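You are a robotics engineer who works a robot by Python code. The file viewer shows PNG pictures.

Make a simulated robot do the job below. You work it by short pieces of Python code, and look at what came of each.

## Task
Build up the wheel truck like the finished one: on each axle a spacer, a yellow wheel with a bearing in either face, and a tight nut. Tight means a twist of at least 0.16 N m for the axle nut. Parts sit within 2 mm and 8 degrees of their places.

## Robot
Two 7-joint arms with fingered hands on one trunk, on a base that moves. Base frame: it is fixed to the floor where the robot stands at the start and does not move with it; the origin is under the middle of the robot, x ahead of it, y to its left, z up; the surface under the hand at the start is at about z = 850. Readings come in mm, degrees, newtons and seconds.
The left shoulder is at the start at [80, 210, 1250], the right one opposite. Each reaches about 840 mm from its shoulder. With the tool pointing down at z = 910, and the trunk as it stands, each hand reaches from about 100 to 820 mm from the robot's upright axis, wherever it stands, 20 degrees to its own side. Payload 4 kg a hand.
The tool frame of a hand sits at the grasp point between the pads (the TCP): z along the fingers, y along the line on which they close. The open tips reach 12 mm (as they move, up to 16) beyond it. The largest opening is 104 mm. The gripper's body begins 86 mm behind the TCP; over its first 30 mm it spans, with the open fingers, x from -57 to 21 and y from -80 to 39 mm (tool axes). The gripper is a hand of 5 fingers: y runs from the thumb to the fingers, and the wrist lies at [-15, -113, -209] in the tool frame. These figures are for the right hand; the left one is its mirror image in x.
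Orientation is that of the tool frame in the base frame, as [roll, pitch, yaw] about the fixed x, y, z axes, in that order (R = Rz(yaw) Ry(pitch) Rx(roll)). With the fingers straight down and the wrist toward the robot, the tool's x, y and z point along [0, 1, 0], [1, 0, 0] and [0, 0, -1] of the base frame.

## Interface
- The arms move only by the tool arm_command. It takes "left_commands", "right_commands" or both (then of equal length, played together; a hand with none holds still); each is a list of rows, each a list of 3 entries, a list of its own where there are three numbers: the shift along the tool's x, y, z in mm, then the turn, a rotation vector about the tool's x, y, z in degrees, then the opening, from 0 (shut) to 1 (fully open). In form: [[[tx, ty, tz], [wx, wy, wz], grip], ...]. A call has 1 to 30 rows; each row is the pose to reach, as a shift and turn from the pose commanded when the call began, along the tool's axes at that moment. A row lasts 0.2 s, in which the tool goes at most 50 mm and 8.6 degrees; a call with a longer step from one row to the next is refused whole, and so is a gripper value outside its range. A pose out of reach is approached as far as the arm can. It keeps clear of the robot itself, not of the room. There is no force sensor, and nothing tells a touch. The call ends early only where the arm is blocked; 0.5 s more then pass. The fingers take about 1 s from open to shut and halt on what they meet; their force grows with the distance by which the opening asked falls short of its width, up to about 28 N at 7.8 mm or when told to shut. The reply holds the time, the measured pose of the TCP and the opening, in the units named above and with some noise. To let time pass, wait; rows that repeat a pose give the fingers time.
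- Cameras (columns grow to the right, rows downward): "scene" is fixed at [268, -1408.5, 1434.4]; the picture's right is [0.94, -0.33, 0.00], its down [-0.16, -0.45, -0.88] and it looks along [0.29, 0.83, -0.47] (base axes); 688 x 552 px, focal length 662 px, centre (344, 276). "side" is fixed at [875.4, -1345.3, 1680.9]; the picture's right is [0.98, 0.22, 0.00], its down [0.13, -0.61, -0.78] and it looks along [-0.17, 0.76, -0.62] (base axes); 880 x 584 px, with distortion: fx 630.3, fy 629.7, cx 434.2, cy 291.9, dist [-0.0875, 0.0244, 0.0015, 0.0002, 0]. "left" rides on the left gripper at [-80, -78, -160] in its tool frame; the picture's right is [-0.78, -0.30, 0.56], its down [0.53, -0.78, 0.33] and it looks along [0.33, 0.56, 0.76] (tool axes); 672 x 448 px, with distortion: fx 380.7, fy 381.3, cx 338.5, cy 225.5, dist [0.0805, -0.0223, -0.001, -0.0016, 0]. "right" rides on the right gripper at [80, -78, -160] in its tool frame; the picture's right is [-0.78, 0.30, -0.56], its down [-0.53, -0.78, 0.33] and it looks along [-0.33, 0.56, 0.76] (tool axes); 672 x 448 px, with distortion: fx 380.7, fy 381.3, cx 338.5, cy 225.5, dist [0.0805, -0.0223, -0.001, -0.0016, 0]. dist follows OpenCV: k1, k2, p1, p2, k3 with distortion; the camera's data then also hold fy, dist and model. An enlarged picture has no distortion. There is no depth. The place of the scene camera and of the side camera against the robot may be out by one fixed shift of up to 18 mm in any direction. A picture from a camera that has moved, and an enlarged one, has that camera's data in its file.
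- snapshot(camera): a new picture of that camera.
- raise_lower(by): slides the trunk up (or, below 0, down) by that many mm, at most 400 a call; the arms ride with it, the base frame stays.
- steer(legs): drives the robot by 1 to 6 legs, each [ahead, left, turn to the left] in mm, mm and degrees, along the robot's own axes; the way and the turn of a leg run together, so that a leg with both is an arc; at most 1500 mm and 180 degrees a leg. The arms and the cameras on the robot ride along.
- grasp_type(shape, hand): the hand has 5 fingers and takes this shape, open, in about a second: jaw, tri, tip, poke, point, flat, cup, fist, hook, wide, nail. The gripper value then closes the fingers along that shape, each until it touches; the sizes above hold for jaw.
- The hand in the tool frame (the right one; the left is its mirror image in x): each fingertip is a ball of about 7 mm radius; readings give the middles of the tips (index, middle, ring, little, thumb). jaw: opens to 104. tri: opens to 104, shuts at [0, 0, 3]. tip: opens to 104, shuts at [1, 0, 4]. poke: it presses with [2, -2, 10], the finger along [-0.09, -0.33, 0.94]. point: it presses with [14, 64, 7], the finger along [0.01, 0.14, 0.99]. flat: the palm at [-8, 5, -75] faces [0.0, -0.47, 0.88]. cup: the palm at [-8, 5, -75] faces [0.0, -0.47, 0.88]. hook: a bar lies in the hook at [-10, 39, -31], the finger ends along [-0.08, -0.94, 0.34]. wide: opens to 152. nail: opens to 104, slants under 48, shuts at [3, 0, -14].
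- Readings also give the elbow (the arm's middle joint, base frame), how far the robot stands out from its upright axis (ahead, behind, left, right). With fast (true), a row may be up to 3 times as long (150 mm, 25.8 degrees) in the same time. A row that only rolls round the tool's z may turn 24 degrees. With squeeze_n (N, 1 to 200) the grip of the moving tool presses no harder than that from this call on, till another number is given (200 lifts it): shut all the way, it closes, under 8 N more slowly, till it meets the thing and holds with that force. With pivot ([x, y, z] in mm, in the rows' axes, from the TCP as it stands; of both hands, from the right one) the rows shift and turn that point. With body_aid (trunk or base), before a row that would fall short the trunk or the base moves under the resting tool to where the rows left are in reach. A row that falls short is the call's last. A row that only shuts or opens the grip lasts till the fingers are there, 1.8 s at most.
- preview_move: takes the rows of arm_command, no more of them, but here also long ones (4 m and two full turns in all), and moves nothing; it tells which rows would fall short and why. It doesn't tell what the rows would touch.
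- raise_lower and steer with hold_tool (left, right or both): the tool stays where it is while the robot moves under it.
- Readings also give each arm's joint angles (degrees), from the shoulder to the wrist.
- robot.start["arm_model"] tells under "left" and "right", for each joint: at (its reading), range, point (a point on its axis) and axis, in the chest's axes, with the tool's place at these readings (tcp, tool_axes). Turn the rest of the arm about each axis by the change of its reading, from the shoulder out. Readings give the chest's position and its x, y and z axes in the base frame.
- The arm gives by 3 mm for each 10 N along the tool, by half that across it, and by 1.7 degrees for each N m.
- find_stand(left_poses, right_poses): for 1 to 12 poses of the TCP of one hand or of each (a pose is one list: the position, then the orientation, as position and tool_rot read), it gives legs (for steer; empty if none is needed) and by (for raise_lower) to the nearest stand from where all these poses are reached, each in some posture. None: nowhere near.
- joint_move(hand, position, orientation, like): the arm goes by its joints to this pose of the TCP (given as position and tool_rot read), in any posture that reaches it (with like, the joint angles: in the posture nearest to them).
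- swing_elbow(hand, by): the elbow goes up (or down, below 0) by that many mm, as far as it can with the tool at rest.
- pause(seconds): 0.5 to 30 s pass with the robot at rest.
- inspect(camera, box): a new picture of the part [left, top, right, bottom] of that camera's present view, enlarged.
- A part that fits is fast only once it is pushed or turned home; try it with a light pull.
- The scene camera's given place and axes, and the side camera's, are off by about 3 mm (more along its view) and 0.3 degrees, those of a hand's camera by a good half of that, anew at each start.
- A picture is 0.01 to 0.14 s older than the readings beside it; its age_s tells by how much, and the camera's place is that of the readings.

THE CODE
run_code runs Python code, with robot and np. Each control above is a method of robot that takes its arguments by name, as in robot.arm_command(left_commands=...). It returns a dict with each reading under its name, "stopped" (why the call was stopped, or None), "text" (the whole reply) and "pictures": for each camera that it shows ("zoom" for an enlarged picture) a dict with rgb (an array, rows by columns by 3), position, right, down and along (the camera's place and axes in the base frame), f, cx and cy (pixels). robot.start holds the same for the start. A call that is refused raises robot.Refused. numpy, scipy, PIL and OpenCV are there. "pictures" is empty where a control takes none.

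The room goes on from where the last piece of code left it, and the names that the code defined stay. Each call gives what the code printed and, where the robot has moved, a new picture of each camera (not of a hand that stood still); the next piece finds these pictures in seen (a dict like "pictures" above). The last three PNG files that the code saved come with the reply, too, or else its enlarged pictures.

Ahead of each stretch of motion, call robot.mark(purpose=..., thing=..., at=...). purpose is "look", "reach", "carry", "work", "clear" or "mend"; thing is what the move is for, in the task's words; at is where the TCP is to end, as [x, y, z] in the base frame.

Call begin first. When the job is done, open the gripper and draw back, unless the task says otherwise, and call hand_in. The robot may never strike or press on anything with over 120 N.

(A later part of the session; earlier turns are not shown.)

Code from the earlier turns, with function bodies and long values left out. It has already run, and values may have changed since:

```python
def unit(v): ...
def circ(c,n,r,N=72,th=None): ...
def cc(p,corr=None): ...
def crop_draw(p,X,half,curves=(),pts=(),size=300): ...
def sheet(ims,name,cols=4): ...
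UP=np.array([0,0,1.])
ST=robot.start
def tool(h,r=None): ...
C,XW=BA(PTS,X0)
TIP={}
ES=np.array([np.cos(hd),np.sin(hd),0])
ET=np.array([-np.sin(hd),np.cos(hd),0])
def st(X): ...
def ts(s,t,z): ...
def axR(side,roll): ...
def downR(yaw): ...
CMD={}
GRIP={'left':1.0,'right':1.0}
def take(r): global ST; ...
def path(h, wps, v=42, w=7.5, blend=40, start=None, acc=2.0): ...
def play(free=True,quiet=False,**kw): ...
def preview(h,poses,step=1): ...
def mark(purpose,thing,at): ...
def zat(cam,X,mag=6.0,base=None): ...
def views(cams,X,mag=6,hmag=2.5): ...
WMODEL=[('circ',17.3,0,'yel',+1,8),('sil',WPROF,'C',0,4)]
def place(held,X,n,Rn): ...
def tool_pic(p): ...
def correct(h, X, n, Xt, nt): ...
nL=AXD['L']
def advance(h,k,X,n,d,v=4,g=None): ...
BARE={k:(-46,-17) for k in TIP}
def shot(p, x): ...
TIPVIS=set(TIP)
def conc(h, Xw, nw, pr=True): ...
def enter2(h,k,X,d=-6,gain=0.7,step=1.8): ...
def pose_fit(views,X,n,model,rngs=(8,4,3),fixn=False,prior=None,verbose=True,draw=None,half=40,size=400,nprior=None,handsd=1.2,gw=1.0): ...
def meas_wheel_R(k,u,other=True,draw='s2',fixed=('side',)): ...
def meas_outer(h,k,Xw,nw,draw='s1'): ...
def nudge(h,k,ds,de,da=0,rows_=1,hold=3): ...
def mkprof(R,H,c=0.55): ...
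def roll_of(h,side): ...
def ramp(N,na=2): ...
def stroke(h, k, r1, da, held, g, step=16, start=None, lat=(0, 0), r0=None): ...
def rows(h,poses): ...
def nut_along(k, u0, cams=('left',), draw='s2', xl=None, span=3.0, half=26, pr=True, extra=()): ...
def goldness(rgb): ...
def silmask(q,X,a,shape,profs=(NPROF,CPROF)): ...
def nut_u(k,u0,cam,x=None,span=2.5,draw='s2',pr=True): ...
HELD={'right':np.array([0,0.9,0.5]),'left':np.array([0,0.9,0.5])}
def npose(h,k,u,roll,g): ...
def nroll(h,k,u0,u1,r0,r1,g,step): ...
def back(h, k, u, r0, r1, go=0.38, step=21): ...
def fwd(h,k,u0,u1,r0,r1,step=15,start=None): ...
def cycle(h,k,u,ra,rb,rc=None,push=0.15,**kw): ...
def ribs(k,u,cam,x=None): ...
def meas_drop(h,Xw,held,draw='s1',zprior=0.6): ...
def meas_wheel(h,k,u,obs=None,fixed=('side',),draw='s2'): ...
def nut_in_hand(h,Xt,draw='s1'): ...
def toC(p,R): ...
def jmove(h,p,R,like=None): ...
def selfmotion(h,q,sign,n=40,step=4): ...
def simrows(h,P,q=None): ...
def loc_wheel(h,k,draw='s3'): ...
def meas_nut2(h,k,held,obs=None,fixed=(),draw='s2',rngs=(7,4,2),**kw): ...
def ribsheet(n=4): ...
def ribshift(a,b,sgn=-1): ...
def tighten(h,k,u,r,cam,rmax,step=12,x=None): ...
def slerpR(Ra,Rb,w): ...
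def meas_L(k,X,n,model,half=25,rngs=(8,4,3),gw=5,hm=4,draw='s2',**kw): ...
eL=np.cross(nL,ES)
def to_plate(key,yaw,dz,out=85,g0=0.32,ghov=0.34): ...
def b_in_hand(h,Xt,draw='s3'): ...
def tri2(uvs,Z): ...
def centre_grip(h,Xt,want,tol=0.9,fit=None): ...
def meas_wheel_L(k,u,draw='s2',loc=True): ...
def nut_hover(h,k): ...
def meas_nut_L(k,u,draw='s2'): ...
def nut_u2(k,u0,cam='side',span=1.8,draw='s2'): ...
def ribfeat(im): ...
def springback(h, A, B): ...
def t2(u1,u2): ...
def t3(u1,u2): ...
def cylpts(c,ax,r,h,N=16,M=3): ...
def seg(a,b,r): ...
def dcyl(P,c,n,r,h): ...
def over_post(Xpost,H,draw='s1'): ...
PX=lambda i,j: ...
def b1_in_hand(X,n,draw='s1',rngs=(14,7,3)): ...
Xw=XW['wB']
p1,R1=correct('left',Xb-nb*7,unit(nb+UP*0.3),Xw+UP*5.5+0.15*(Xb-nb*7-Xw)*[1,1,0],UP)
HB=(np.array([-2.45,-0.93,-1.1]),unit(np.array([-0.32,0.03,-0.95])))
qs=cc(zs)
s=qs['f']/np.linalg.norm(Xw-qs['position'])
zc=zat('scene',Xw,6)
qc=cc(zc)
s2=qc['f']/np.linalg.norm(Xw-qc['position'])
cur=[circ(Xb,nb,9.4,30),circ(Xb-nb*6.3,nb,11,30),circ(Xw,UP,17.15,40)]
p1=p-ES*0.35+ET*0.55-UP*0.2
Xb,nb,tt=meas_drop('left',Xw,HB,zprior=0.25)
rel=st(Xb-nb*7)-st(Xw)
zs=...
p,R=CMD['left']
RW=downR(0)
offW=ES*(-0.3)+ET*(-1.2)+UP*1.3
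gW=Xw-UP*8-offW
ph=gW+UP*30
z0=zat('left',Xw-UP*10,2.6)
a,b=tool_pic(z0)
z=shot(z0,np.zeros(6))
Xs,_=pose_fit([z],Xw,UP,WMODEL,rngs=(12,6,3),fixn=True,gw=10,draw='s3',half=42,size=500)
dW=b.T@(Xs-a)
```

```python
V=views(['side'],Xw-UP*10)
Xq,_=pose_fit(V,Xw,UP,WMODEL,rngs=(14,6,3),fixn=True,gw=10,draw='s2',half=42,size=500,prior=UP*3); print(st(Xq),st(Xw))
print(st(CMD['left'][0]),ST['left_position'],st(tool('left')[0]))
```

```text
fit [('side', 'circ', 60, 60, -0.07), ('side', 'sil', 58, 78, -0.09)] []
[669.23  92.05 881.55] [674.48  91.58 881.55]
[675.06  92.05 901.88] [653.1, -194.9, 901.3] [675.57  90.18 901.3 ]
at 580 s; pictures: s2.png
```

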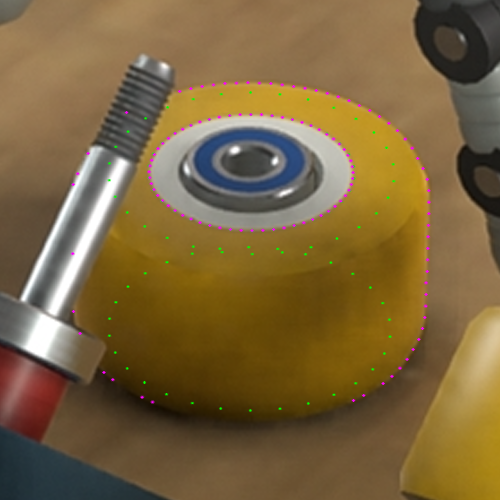

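```python
Xw=Xq.copy(); XW['wB']=Xw
p,R=CMD['left']; p1=p+R@(dW-np.array([0.3,-0.3,-8.0]))
mark('reach','wheel',p1)
P=[(p+(p1-p)*np.array([min(1,u*2),min(1,u*2),u]),R,g) for u,g in ((0.1,0.9),(0.3,0.8),(0.55,0.74),(0.8,0.70),(0.95,0.68),(1,0.68))]
play(left=P+[P[-1]],free=False)
def w_in_hand(Xw,fixn=True,n=UP):
    z0=zat('left',Xw-n*10,2.4); a,b=tool_pic(z0); z=shot(z0,np.zeros(6))
    Xs,ns=pose_fit([z],Xw,n,WMODEL,rngs=(12,6,3),fixn=fixn,gw=10,draw='s3',half=42,size=500); print('wheel in tool',b.T@(Xs-a),b.T@ns); return b.T@(Xs-a),b.T@ns
HW=w_in_hand(Xw); print(ST['left_fingertips'])
```

```text
left t=582.0 st=[668.99  92.38 875.2 ] dev_tool=[-0.34 -0.64 -0.09] rot=[ 0.18 -0.06  0.06] open=70.8 q=[-69. -17.  52. 120.  -0. -75.  24.] chestz=1250.7
fit [('left', 'circ', 55, 55, -0.09), ('left', 'sil', 71, 76, -0.06)] []
wheel in tool [-0.01 -0.15 -7.58] [-0. -0. -1.]
[[-8.5, 42.0, 4.6], [9.0, 41.7, 4.4], [25.3, -7.1, -55.6], [37.0, -8.2, -60.8], [0.0, -42.8, 3.0]]
at 582 s; pictures: scene, left, side, s3.png
```

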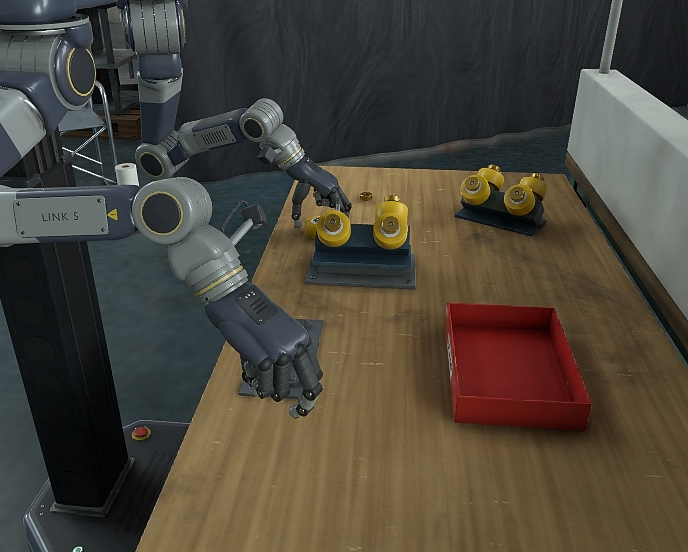

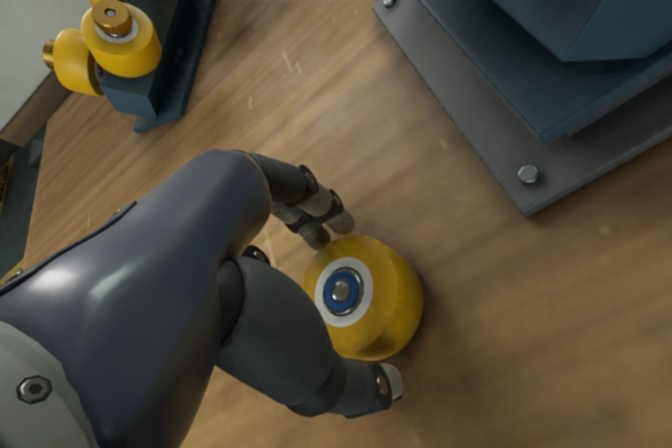

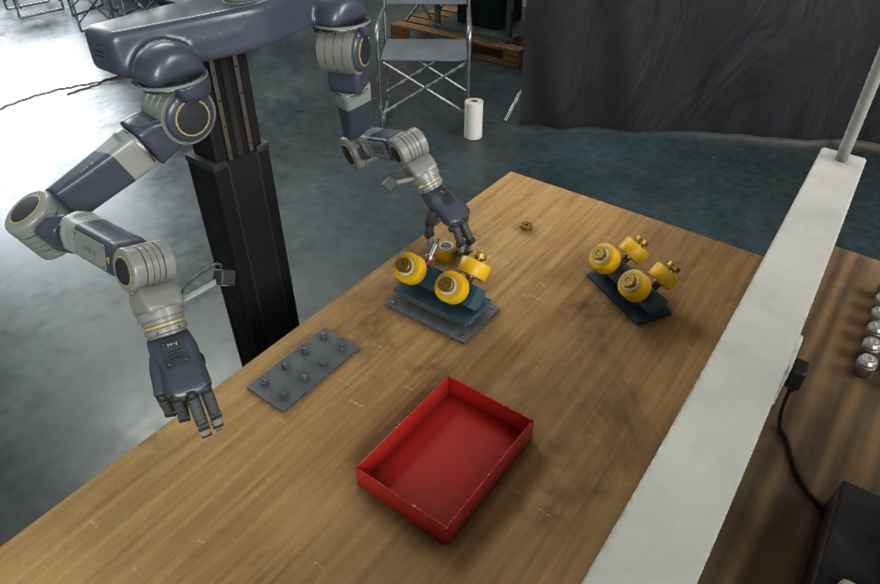

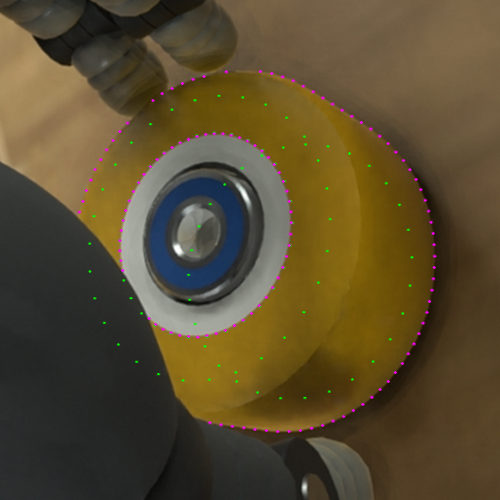

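```python
p,R=CMD['left']; mark('reach','wheel',p)
play(left=[(p,R,0.0)],free=False,squeeze_n=14); print(ST['left_fingertips'])
HW=w_in_hand(Xw)
k='L1'; pl,Rl=CMD['left']
ps,Rs=place(HW,TIP[k]+nL*38,nL,axR('L',0))
P=path('left',[(pl+UP*45,Rl,0),(ts(700,85,1000),slerpR(Rl,Rs,.65),0),(ps+nL*28,Rs,0),(ps,Rs,0)],blend=[25,30,14],acc=2.0,v=32,w=6)
ax=np.array([TIP[k]-nL*u for u in np.arange(0,50,3)])
S=simrows('left',P)
for (p_,R_,g),(q_,e_,el) in zip(P,S): print(st(p_),np.round(q_),round(dcyl(ax,p_+R_@(HW[0]-HW[1]*16),R_@HW[1],27,16).min(),1))
preview('left',P);
```

```text
left t=583.3 st=[668.82  92.52 874.8 ] dev_tool=[-0.2  -0.81  0.31] rot=[ 0.18 -0.06  0.06] open=53.3 q=[-69. -17.  52. 120.  -0. -75.  24.] chestz=1250.7
[[-8.5, 32.5, 4.2], [9.1, 31.9, 3.7], [25.1, -7.4, -57.6], [35.7, -8.1, -63.3], [0.1, -36.2, 3.1]]
fit [('left', 'circ', 54, 54, -0.09), ('left', 'sil', 60, 62, -0.06)] []
wheel in tool [-0.26 -1.39 -7.87] [-0. -0. -1.]
[669.62  92.72 883.43] [-70. -14.  54. 121.  -1. -77.  21.] 112.5
[670.27  92.55 908.36] [-71.  -9.  59. 124.  -1. -83.  16.] 96.0
[675.95  91.11 936.12] [-69.   0.  67. 126.   3. -89.   5.] 79.4
[682.28  89.5  953.39] [-63.  10.  71. 125.   6. -93.  -3.] 72.0
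[688.61  87.89 970.03] [-56.  18.  72. 125.   9. -98.  -9.] 63.0
[695.03  84.79 985.57] [ -50.   24.   72.  123.   12. -103.  -11.] 54.3
[701.73  77.36 997.93] [ -47.   28.   72.  121.   15. -106.  -11.] 48.0
[ 708.78   64.25 1006.09] [ -46.   30.   75.  119.   18. -107.  -10.] 42.2
[ 716.09   46.36 1010.53] [ -49.   31.   78.  117.   21. -105.   -7.] 35.9
[718.91  26.56 999.33] [ -55.   29.   82.  116.   24. -100.   -6.] 14.3
[718.91  20.67 993.44] [-58.  29.  84. 116.  24. -98.  -5.] 6.0
every row is in reach
left fingertips at the last pose, as now bent (base frame): [[690.0, -297.0, 996.0], [694.0, -285.0, 983.0], [681.0, -220.0, 1015.0], [685.0, -208.0, 1011.0], [630.0, -263.0, 990.0]]
at 583 s; pictures: scene, left, side, s3.png
```

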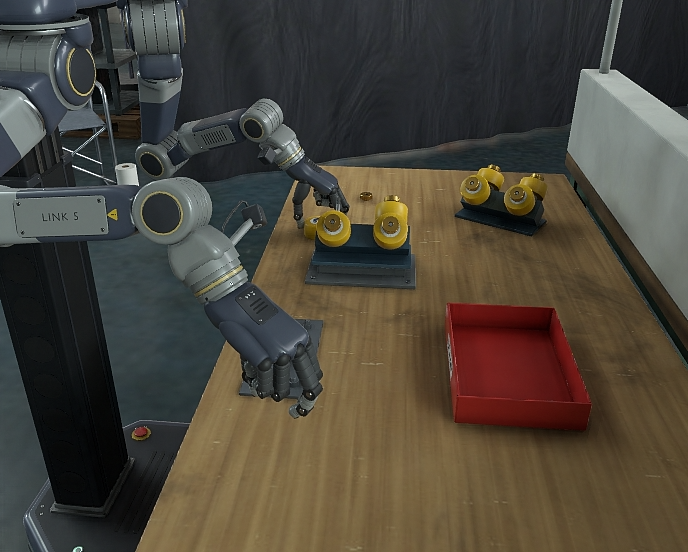

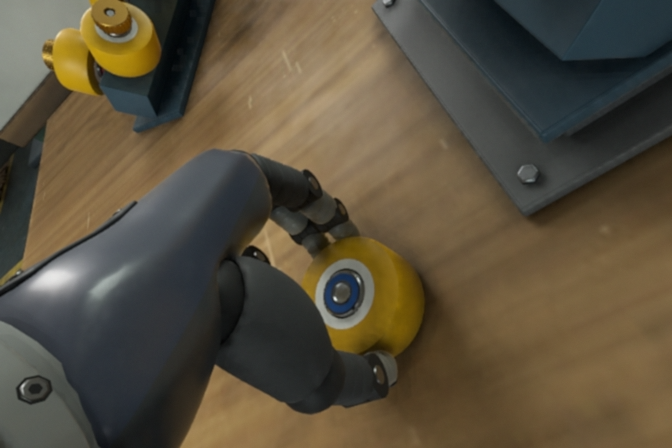

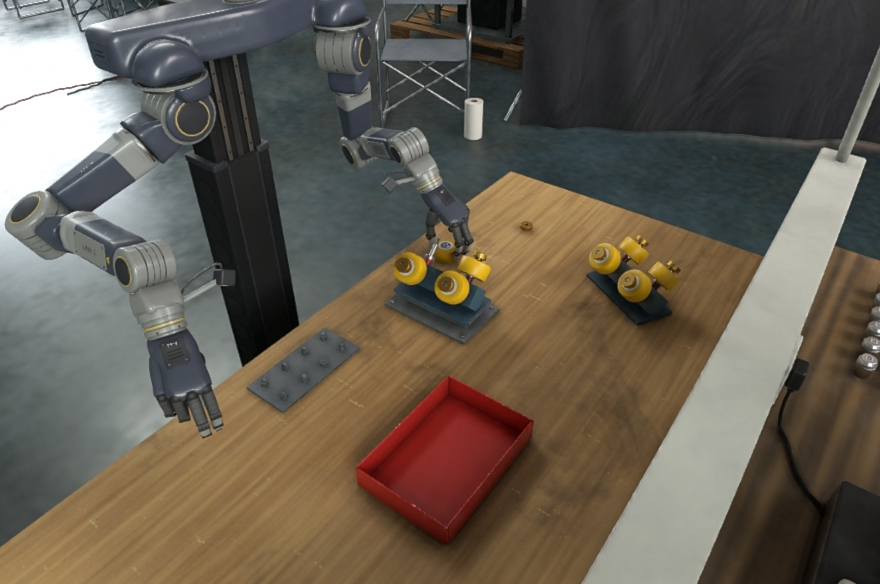

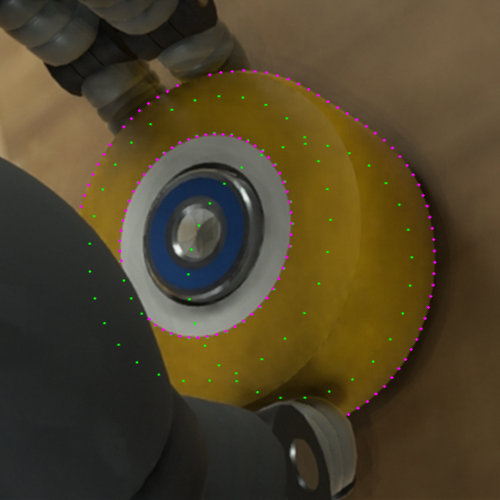

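```python
mark('carry','wheel',ps)
P=path('left',[(pl+UP*45,Rl,0),(ts(700,85,1000),slerpR(Rl,Rs,.65),0),(ps+nL*28,Rs,0),(ps,Rs,0)],blend=[25,30,14],acc=3.0,v=28,w=6)
play(left=P+[P[-1]])
Xw_,nw=meas_wheel_L(k,38.5)
```

```text
left t=586.3 st=[718.57  22.14 993.3 ] dev_tool=[ 1.13 -0.34 -0.94] rot=[-0.01  0.02 -0.01] open=51.7 q=[-58.  26.  83. 116.  26. -98.  -4.] chestz=1251.0
fit [('left', 'circ', 53, 53, -0.1), ('left', 'sil', 63, 68, -0.06), ('scene', 'sil', 82, 92, -0.11), ('scene', 'under', 56, 56, -0.04), ('side', 'sil', 49, 90, -0.06)] [[-1.41  1.11 -0.09]]
face L1 off s,e,along [-0.46  0.25 38.19] tilt [ 0.15 -0.21]
inner face L1 off s,e,along [-0.54  0.36  6.19] tilt [ 0.15 -0.21]
vs cmd [-0.4  -1.73 -7.74]
upper bearing offset in tool [ 0.47 -0.19 -2.  ] r 17.06 9.34 44 60 0.28 0.21
at 586 s; pictures: scene, left, side, s2.png
```

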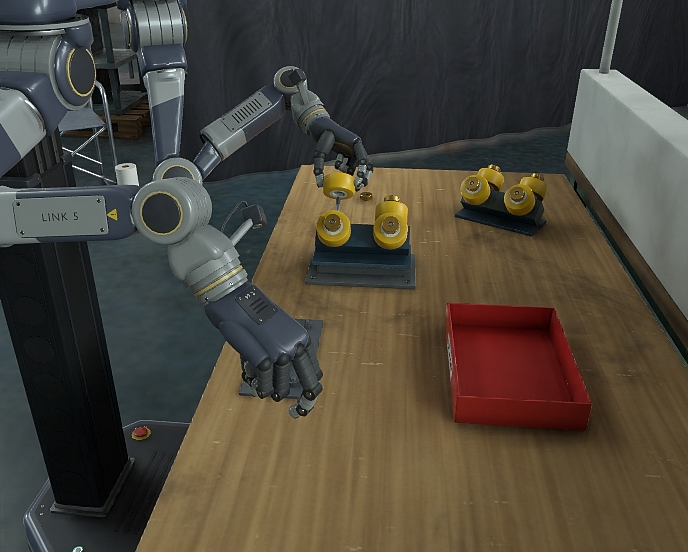

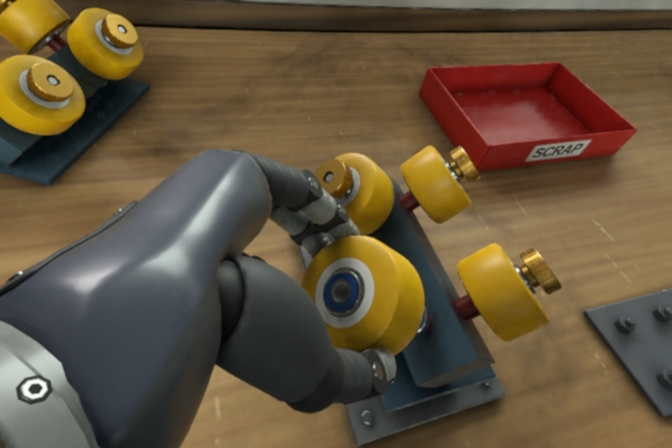

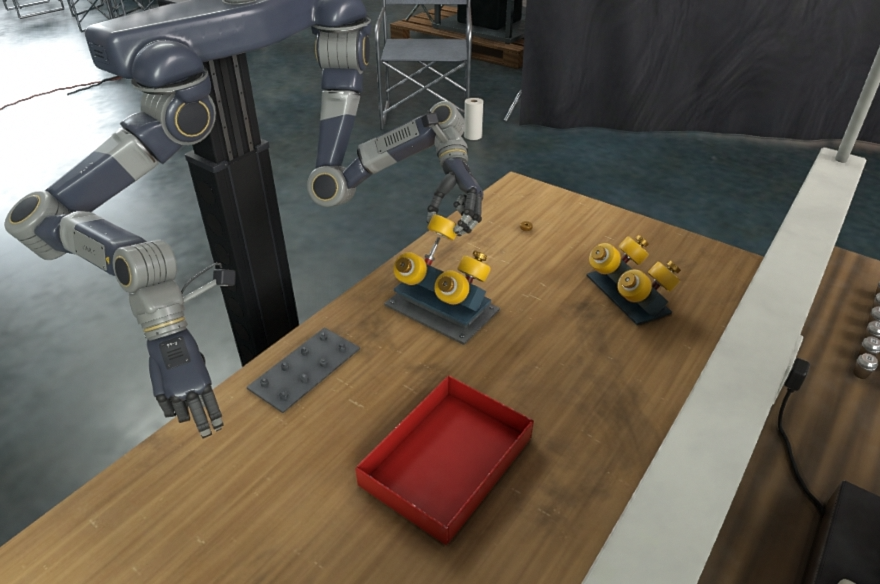

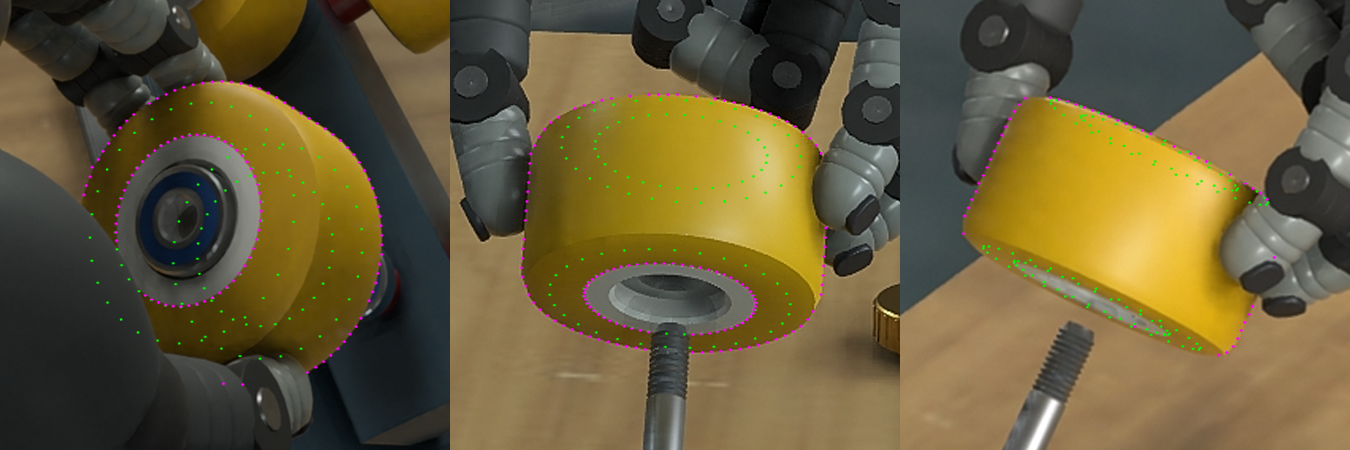

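```python
P=advance('left',k,Xw_-nw*5+eL*0.4-ES*0.15,nw,2.3,v=7,g=0.0)
mark('carry','wheel',P[-1][0])
play(left=P+[P[-1]],free=False); TIPVIS.discard(k); BARE.pop(k,None)
Xw_,nw=meas_wheel_L(k,7.3)
```

```text
left t=587.9 st=[719.2    0.27 971.  ] dev_tool=[ 1.74 -0.22 -0.27] rot=[ 0.11  0.27 -0.15] open=51.7 q=[-70.  23.  90. 115.  27. -90.  -3.] chestz=1251.0
fit [('left', 'circ', 53, 54, -0.09), ('left', 'sil', 65, 67, -0.06), ('scene', 'sil', 61, 80, -0.1), ('scene', 'under', 44, 46, -0.07), ('side', 'sil', 56, 85, -0.05)] [[ 0.11 -0.51 -0.25]]
face L1 off s,e,along [0.14 0.99 6.62] tilt [-0.09  0.27]
inner face L1 off s,e,along [  0.19   0.84 -25.38] tilt [-0.09  0.27]
vs cmd [ 0.99 -1.74 -7.06]
upper bearing offset in tool [ 0.46 -0.17 -2.  ] r 17.0 9.31 53 59 0.38 0.32
at 588 s; pictures: scene, left, side, s2.png
```

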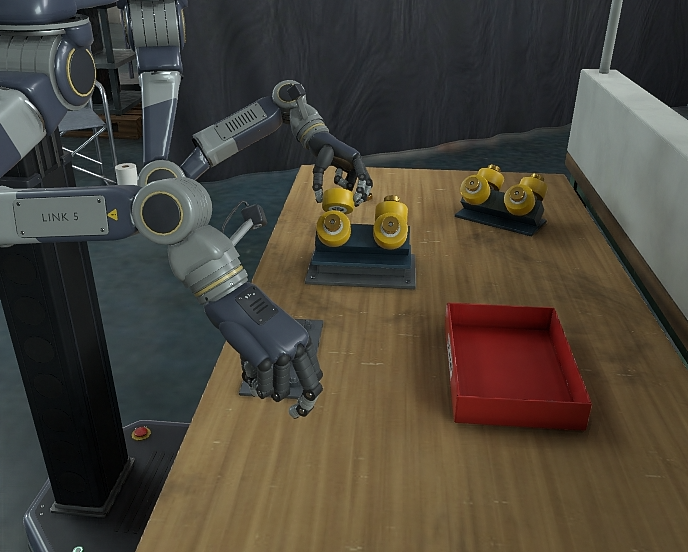

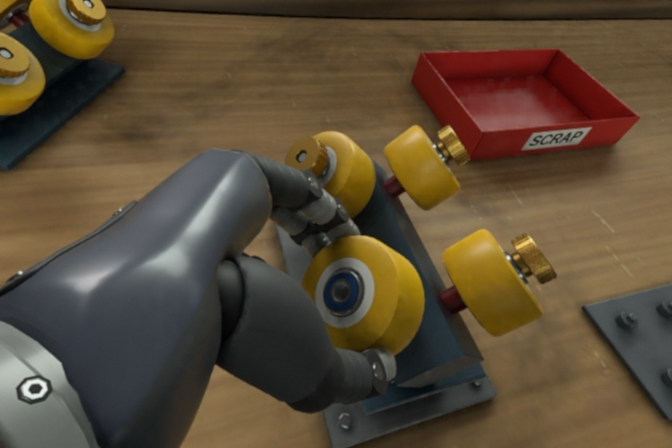

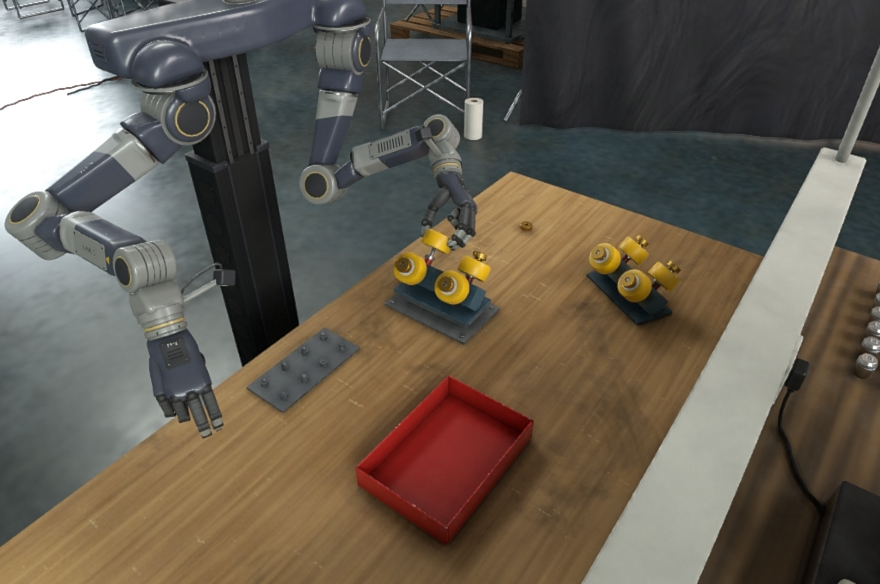

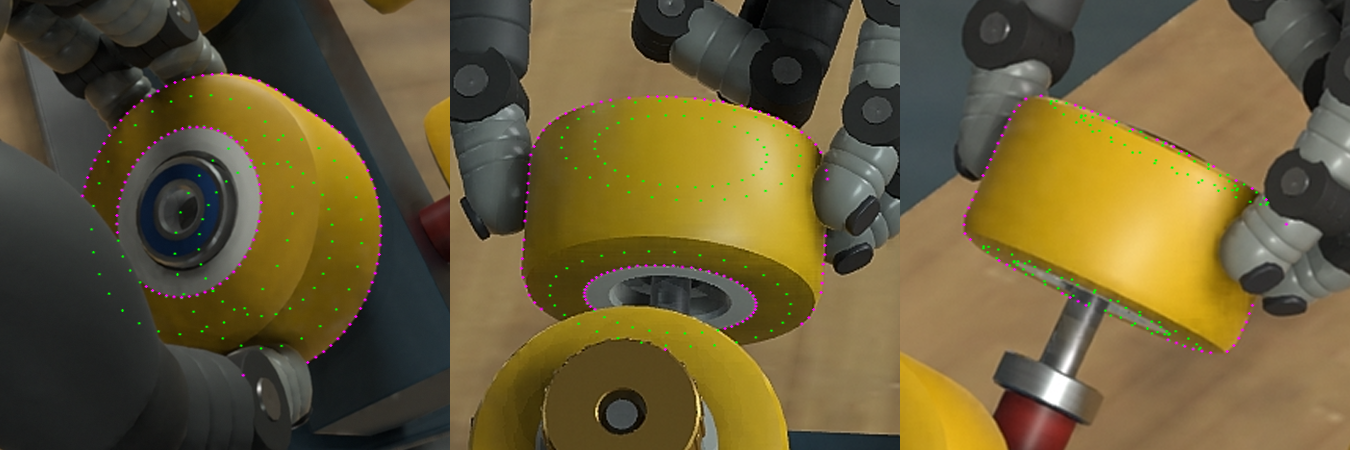

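```python
mark('carry','wheel',CMD['left'][0]-nL*6)
nudge('left',k,0.0,-1.25,0.0,hold=2)
Xw_,nw=meas_wheel_L(k,6.7)
v=Xw_+eL*0.46-ES*0.17-TIP[k]; lat=v-nL*(v@nL); print('bore off',lat@ES,lat@eL)
if np.linalg.norm(lat)<0.7:
    P=enter2('left',k,Xw_-nw*5+eL*0.46-ES*0.17,d=-4.0,gain=0.5,step=1.2); play(left=P+[P[-1]],free=False)
    Xw_,nw=meas_wheel_L(k,1.0)
```

```text
left t=588.6 st=[717.82  -1.56 972.5 ] dev_tool=[ 0.64 -1.59 -0.03] rot=[ 0.18 -0.03 -0.08] open=51.7 q=[-70.  24.  90. 115.  27. -90.  -2.] chestz=1251.0
fit [('left', 'circ', 53, 53, -0.1), ('left', 'sil', 65, 67, -0.06), ('scene', 'sil', 60, 83, -0.1), ('scene', 'under', 46, 48, -0.07), ('side', 'sil', 49, 88, -0.05)] [[-0.42  0.04 -1.08]]
face L1 off s,e,along [-0.47 -0.72  6.72] tilt [-0.04  0.53]
inner face L1 off s,e,along [ -0.45  -1.02 -25.28] tilt [-0.04  0.53]
vs cmd [ 0.53 -2.35 -7.16]
upper bearing offset in tool [ 0.46 -0.17 -2.  ] r 16.96 9.28 47 58 0.26 0.25
bore off -0.6431583078222561 -0.26262745297733214
left t=590.1 st=[719.17  -4.79 968.1 ] dev_tool=[ 1.31 -0.57 -0.37] rot=[ 0.18 -0.03 -0.08] open=51.6 q=[-71.  23.  91. 114.  27. -88.  -2.] chestz=1251.0
fit [('left', 'circ', 53, 54, -0.09), ('left', 'sil', 65, 67, -0.06), ('scene', 'sil', 62, 78, -0.1), ('scene', 'under', 36, 36, -0.06), ('side', 'sil', 52, 86, -0.05)] [[ 0.05  0.95 -0.03]]
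face L1 off s,e,along [ 0.6  -0.09  1.21] tilt [-0.1   0.65]
inner face L1 off s,e,along [  0.65  -0.46 -30.79] tilt [-0.1   0.65]
vs cmd [ 1.01 -1.6  -7.38]
upper bearing offset in tool [ 0.47 -0.17 -2.  ] r 17.07 9.35 50 59 0.31 0.28
at 590 s; pictures: scene, left, side, s2.png
```

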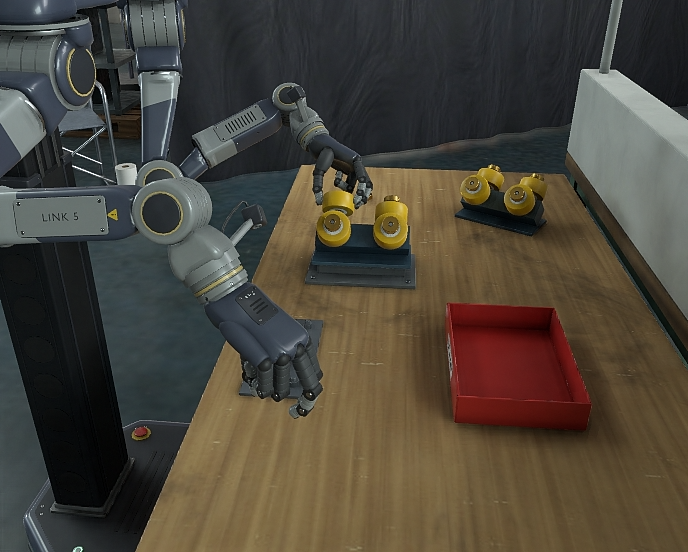

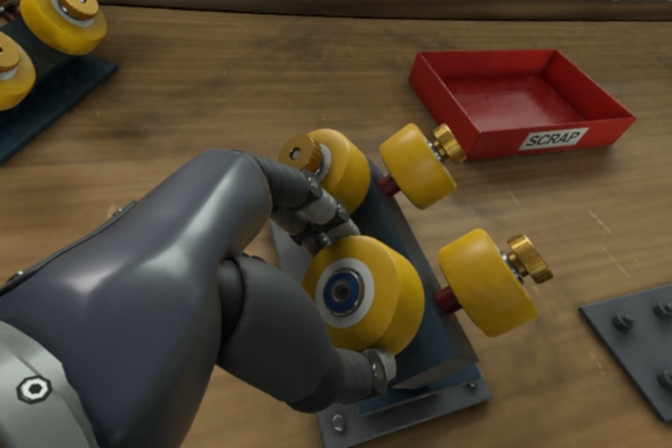

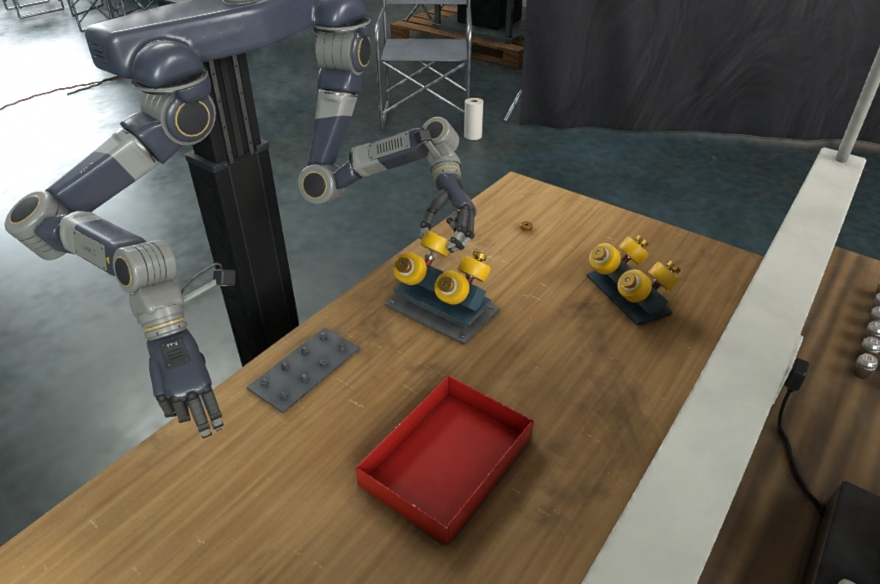

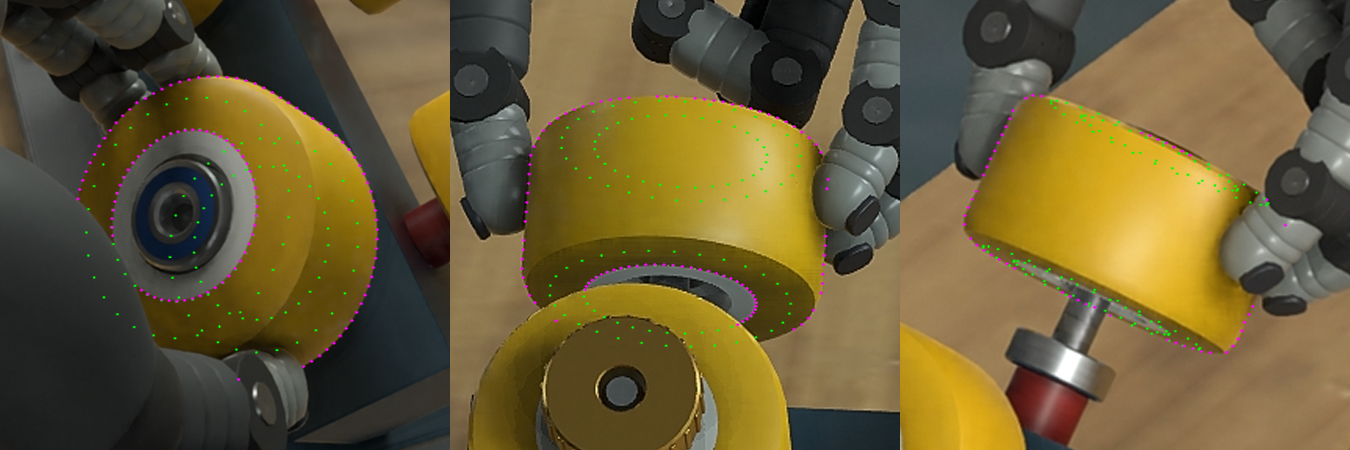

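```python
p,R=CMD['left']; p1=p-nL*8.2-ES*0.35+eL*0.1
mark('carry','wheel',p1)
play(left=path('left',[(p1,R,0.0)],v=2.2,acc=1)+[(p1,R,0.0)],free=False)
Xw_,nw=meas_wheel_L(k,-7)
```

```text
left t=591.5 st=[718.56 -11.97 962.4 ] dev_tool=[ 0.17 -0.83  0.55] rot=[ 0.18 -0.03 -0.08] open=51.6 q=[-75.  23.  93. 114.  27. -86.  -2.] chestz=1251.0
fit [('left', 'circ', 53, 54, -0.1), ('left', 'sil', 64, 67, -0.06), ('scene', 'sil', 63, 72, -0.1), ('scene', 'under', 5, 15, -0.07), ('side', 'sil', 54, 87, -0.06)] [[ 0.67  1.64 -1.42]]
face L1 off s,e,along [ 0.09 -0.41 -7.62] tilt [-0.18  0.72]
inner face L1 off s,e,along [  0.19  -0.81 -39.62] tilt [-0.18  0.72]
vs cmd [ 0.6  -1.76 -6.74]
upper bearing offset in tool [ 0.49 -0.03 -2.  ] r 16.97 9.29 48 59 0.24 0.3
at 592 s; pictures: scene, left, side, s2.png
```

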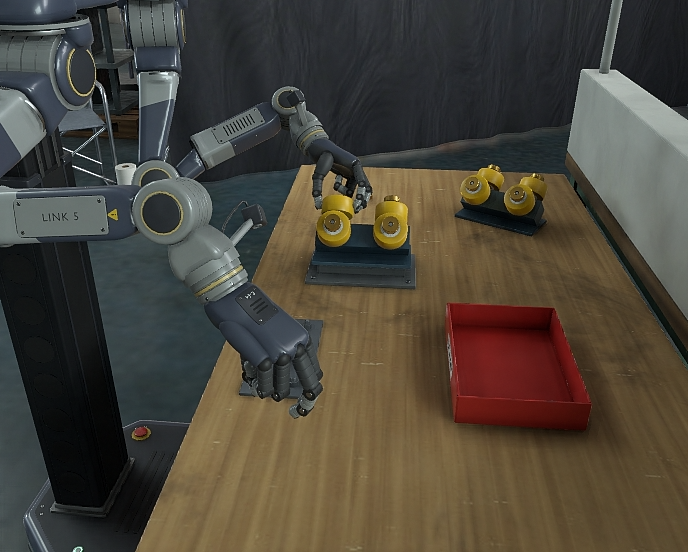

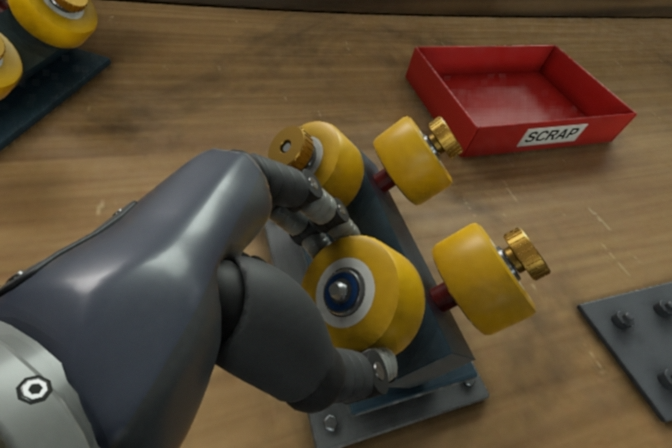

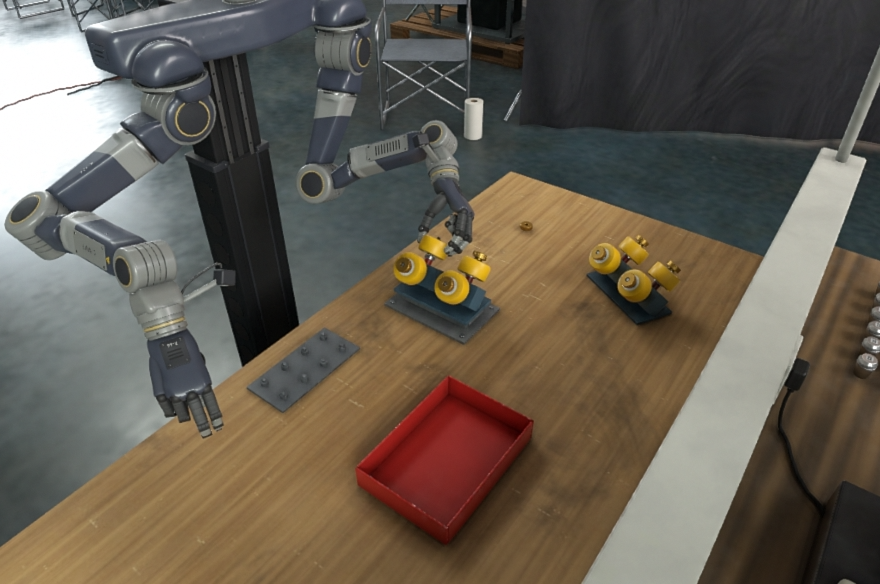

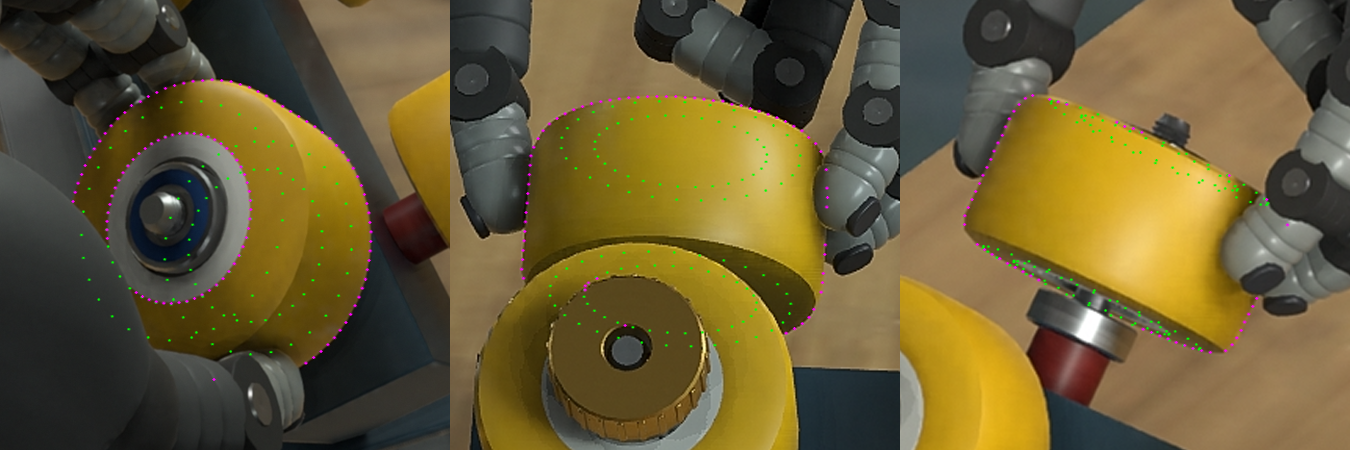

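```python
p,R=CMD['left']; p0=p+eL*0.7-nL*0.8; p1=p0-nL*10.0
mark('work','wheel',p1)
play(left=[(p0,R,0.0)]+path('left',[(p1,R,0.0)],v=1.8,acc=1,start=(p0,R,0.0))+[(p1,R,0.0)],free=False)
Xw_,nw=meas_wheel_L(k,-15)
```

```text
left t=593.4 st=[718.52 -17.25 956.1 ] dev_tool=[ 0.16 -0.86 -2.06] rot=[-0.07 -0.23  0.06] open=51.6 q=[-78.  24.  96. 113.  26. -84.  -3.] chestz=1250.8
fit [('left', 'circ', 53, 53, -0.09), ('left', 'sil', 64, 67, -0.06), ('scene', 'sil', 55, 64, -0.08), ('side', 'sil', 62, 83, -0.05)] [[-0.4  -0.51  0.12]]
face L1 off s,e,along [ -0.21  -0.01 -15.16] tilt [-0.35  0.29]
inner face L1 off s,e,along [ -0.02  -0.17 -47.16] tilt [-0.35  0.29]
vs cmd [  0.27  -2.06 -10.  ]
upper bearing offset in tool [ 0.47  0.16 -2.  ] r 17.04 9.32 50 49 0.33 0.28
at 593 s; pictures: scene, left, side, s2.png
```

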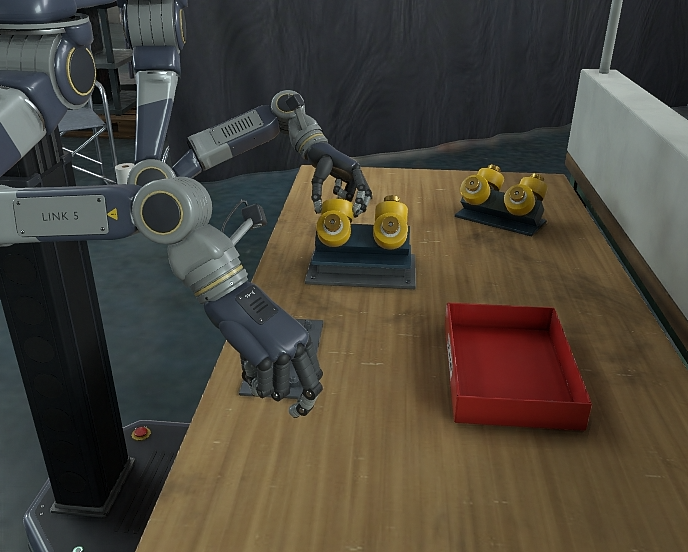

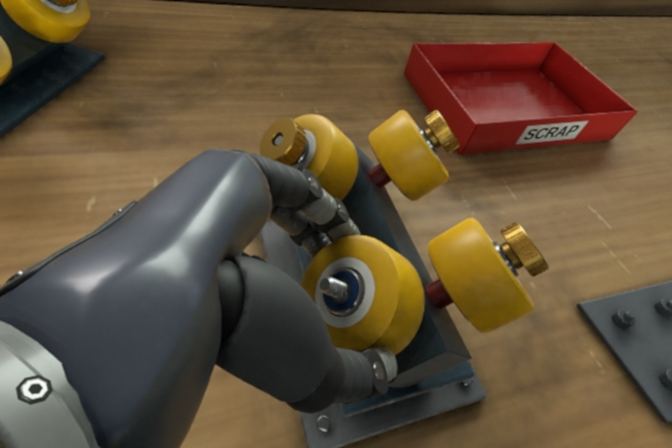

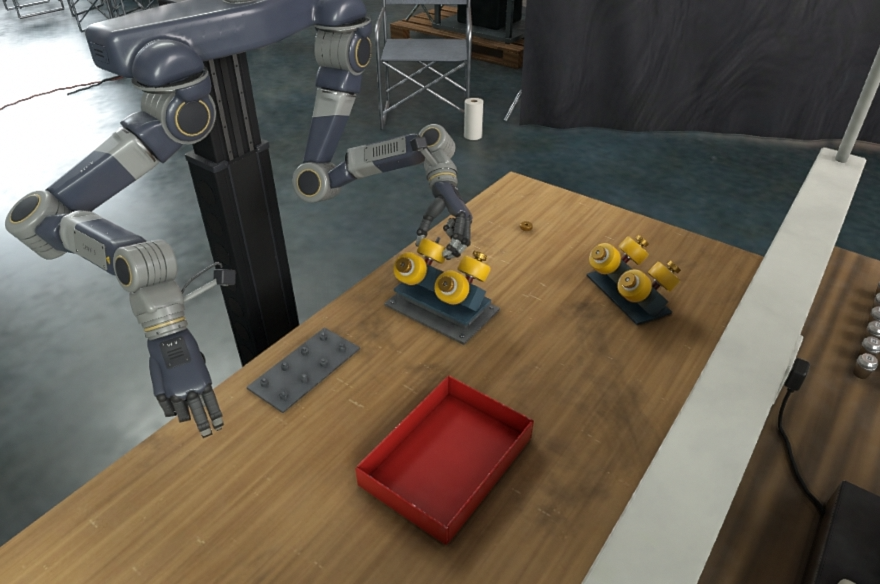

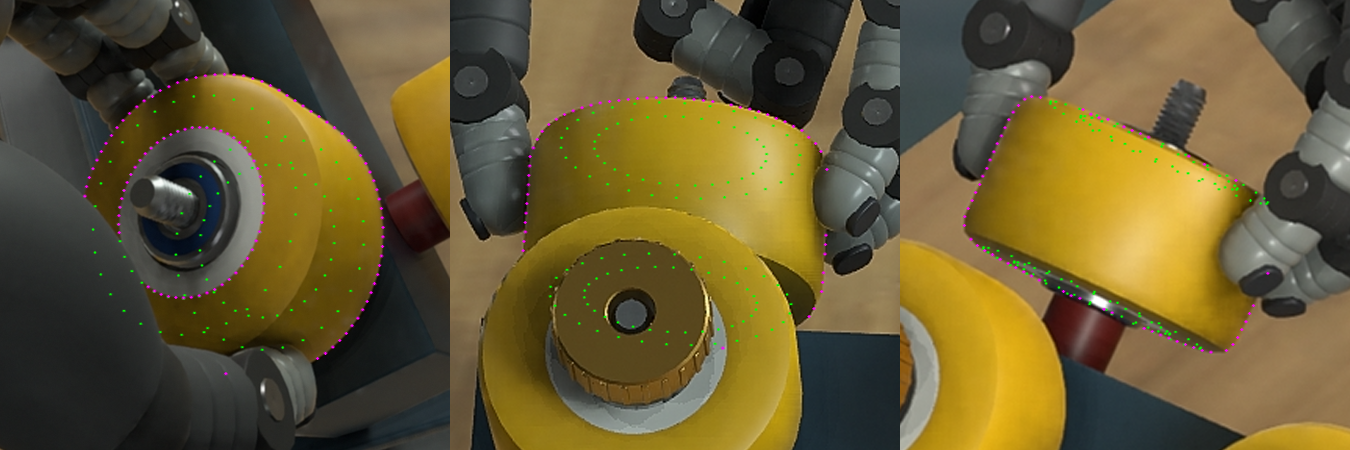

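```python
print(HELD)
pl,Rl=CMD['left']; 
for yaw in (10,-10):
    RN=downR(yaw); gN=XW['n3']-UP*0.2-RN[:,1]*0.8
    P=path('left',[(pl+nL*55,Rl,.68),(ts(740,200,990),slerpR(Rl,RN,.7),.45),(gN+UP*60,RN,.42),(gN+UP*22,RN,.42)],blend=[20,60,25])
    S=simrows('left',P); print(yaw,len(P))
    for (p_,R_,g),(q_,e_,el) in list(zip(P,S))[::2]+[(P[-1],S[-1])]: print(st(p_),np.round(q_),np.round(e_,1),np.round(el))
for sg in (1,-1):
    P=[npose('left',k,4,r,0) for r in np.arange(0,sg*121,sg*10)]
    S=simrows('left',P)
    for r,(q_,e_,el) in list(zip(np.arange(0,sg*121,sg*10),S))[::2]: print(r,np.round(q_),np.round(e_,1),np.round(el))
```

```text
{'right': array([0. , 0.9, 0.5]), 'left': array([1.6, 0.6, 0. ])}
10 11
[719.39 -11.08 962.52] [-73.  24.  91. 113.  26. -86.  -3.] 0.0 [365.  16. 977.]
[723.24  53.65 992.98] [ -48.   27.   75.  116.   21. -100.   -6.] 0.0 [421.  26. 981.]
[732.94 138.4  991.25] [ -31.   31.   62.  115.    8. -105.  -16.] 0.0 [467.  47. 990.]
[743.35 220.98 973.1 ] [ -20.   32.   56.  110.   -1. -101.  -27.] 0.0 [485.  71. 991.]
[753.91 292.01 926.73] [-14.  29.  55. 102.  -3. -88. -34.] 0.0 [478.  89. 984.]
[755.35 301.51 885.1 ] [-15.  25.  57.  97.  -1. -80. -35.] 0.0 [457.  92. 974.]
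[755.35 301.51 885.1 ] [-15.  25.  57.  97.  -1. -80. -35.] 0.0 [457.  92. 974.]
-10 11
[719.39 -11.07 962.53] [-73.  24.  91. 113.  26. -86.  -3.] 0.0 [365.  17. 977.]
[723.24  53.71 992.98] [ -46.   27.   74.  115.   23. -102.   -8.] 0.0 [426.  29. 982.]
[732.95 138.49 991.25] [ -25.   32.   60.  111.   13. -109.  -24.] 0.0 [480.  56. 993.]
[743.36 221.12 973.08] [ -12.   34.   53.  105.    7. -107.  -40.] 0.0 [501.  89. 996.]
[753.91 292.24 926.76] [ -4.  32.  51.  96.   6. -97. -54.] 0.0 [498. 112. 991.]
[755.35 301.79 885.1 ] [ -4.  28.  52.  92.   9. -89. -57.] 0.0 [481. 112. 981.]
[755.35 301.79 885.1 ] [ -4.  28.  52.  92.   9. -89. -57.] 0.0 [481. 112. 981.]
0 [-68.  24.  87. 115.  26. -90.  -2.] 0.0 [376.  20. 976.]
20 [-61.  20.  85. 109.  43. -91. -22.] 0.0 [380.  41. 968.]
40 [-48.  21.  77. 101.  53. -98. -43.] 0.0 [404.  47. 970.]
60 [ -36.   26.   69.   91.   57. -109.  -62.] 0.0 [438.  50. 977.]
80 [ -16.   25.   44.   82.   68. -112.  -76.] 0.0 [453.  93. 972.]
100 [   8.   27.    8.   73.   81. -112.  -90.] 0.0 [469. 151. 975.]
120 [  23.   35.  -21.   65.   93. -112. -106.] 0.0 [493. 204. 995.]
0 [-68.  24.  87. 115.  26. -90.  -2.] 0.0 [376.  20. 976.]
-20 [-68.  30.  82. 117.   6. -94.  16.] 0.0 [386.  -7. 990.]
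-40 [ -65.   38.   76.  116.  -14. -100.   31.] 0.0 [ 406.  -35. 1012.]
-60 [ -62.   46.   71.  110.  -30. -107.   45.] 0.0 [ 431.  -57. 1037.]
-80 [ -58.   55.   70.  102.  -45. -112.   57.] 0.0 [ 458.  -77. 1071.]
-100 [ -55.   67.   78.   93.  -63. -112.   67.] 0.0 [ 487. -101. 1132.]
-120 [ -50.   78.   88.   83.  -78. -112.   81.] 0.0 [ 520. -101. 1189.]
at 593 s; pictures: none, as the robot has not moved
```

```python
q0=np.array(ST['left_joint angles'],float)
for dz in (0,70,140):
    print('trunk +',dz)
    for sg in (1,-1):
        rr=np.arange(0,sg*101,sg*10); P=[npose('left',k,4,r,0) for r in rr]; P=[(p_-UP*dz*u,R_,g) for u in (0.3,0.6) for p_,R_,g in P[:1]]+[(p_-UP*dz,R_,g) for p_,R_,g in P]
        S=simrows('left',P)[2:]
        for r,(q_,e_,el) in list(zip(rr,S))[4::2]: print(r,np.round(q_),np.round(e_,1),np.round(el+[0,0,dz]))
P=[npose('left',k,4,r,0) for r in list(np.arange(0,-96,-19))+list(np.arange(-76,96,14))]
preview('left',P);
```

```text
trunk + 0
40 [-48.  21.  77. 101.  53. -98. -43.] 0.0 [404.  47. 970.]
60 [ -36.   26.   69.   91.   57. -109.  -62.] 0.0 [438.  50. 977.]
80 [ -16.   25.   44.   82.   68. -112.  -76.] 0.0 [453.  93. 972.]
100 [   8.   27.    8.   73.   81. -112.  -90.] 0.0 [469. 151. 975.]
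-40 [ -65.   38.   76.  116.  -14. -100.   31.] 0.0 [ 406.  -35. 1012.]
-60 [ -62.   46.   71.  110.  -30. -107.   45.] 0.0 [ 431.  -57. 1037.]
-80 [ -58.   55.   70.  102.  -45. -112.   57.] 0.0 [ 458.  -77. 1071.]
-100 [ -55.   67.   78.   93.  -63. -112.   67.] 0.0 [ 487. -101. 1132.]
trunk + 70
40 [-53.  12.  78.  91.  61. -87. -51.] 0.0 [ 371.   78. 1027.]
60 [ -36.   20.   69.   81.   59. -102.  -73.] 0.0 [ 418.   65. 1037.]
80 [ -22.   25.   56.   71.   59. -112.  -91.] 0.0 [ 452.   79. 1044.]
100 [   4.   26.   16.   62.   73. -112. -104.] 0.0 [ 463.  139. 1043.]
-40 [-76.  35.  92. 109.  -8. -87.  27.] 0.0 [ 371.  -33. 1075.]
-60 [-69.  43.  86. 105. -26. -93.  43.] 0.0 [ 400.  -60. 1101.]
-80 [ -63.   51.   82.   98.  -41. -100.   57.] 0.0 [ 433.  -76. 1128.]
-100 [ -56.   57.   81.   89.  -52. -107.   71.] 0.0 [ 469.  -82. 1155.]
trunk + 140
40 [-98. -13.  98.  78.  89. -61. -58.] 0.0 [ 340.  205. 1098.]
60 [-104.  -22.   96.   68.  103.  -66.  -77.] 61.5 [ 359.  249. 1111.]
80 [-104.  -24.   97.   61.  103.  -75.  -88.] 153.2 [ 361.  257. 1115.]
100 [-104.  -26.   95.   56.  103.  -82.  -97.] 230.6 [ 364.  268. 1120.]
-40 [-80.  35. 104. 100.  -5. -74.  21.] 0.0 [ 358.  -38. 1147.]
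-60 [-73.  43.  98.  98. -24. -80.  38.] 0.0 [ 389.  -65. 1173.]
-80 [-65.  50.  94.  91. -40. -86.  54.] 0.0 [ 426.  -81. 1200.]
-100 [-57.  56.  92.  83. -52. -93.  70.] 0.0 [ 465.  -83. 1224.]
every row is in reach
left fingertips at the last pose, as now bent (base frame): [[634.0, -311.0, 994.0], [650.0, -318.0, 994.0], [696.0, -258.0, 1017.0], [710.0, -258.0, 1021.0], [664.0, -271.0, 947.0]]
at 593 s; pictures: scene, side
```

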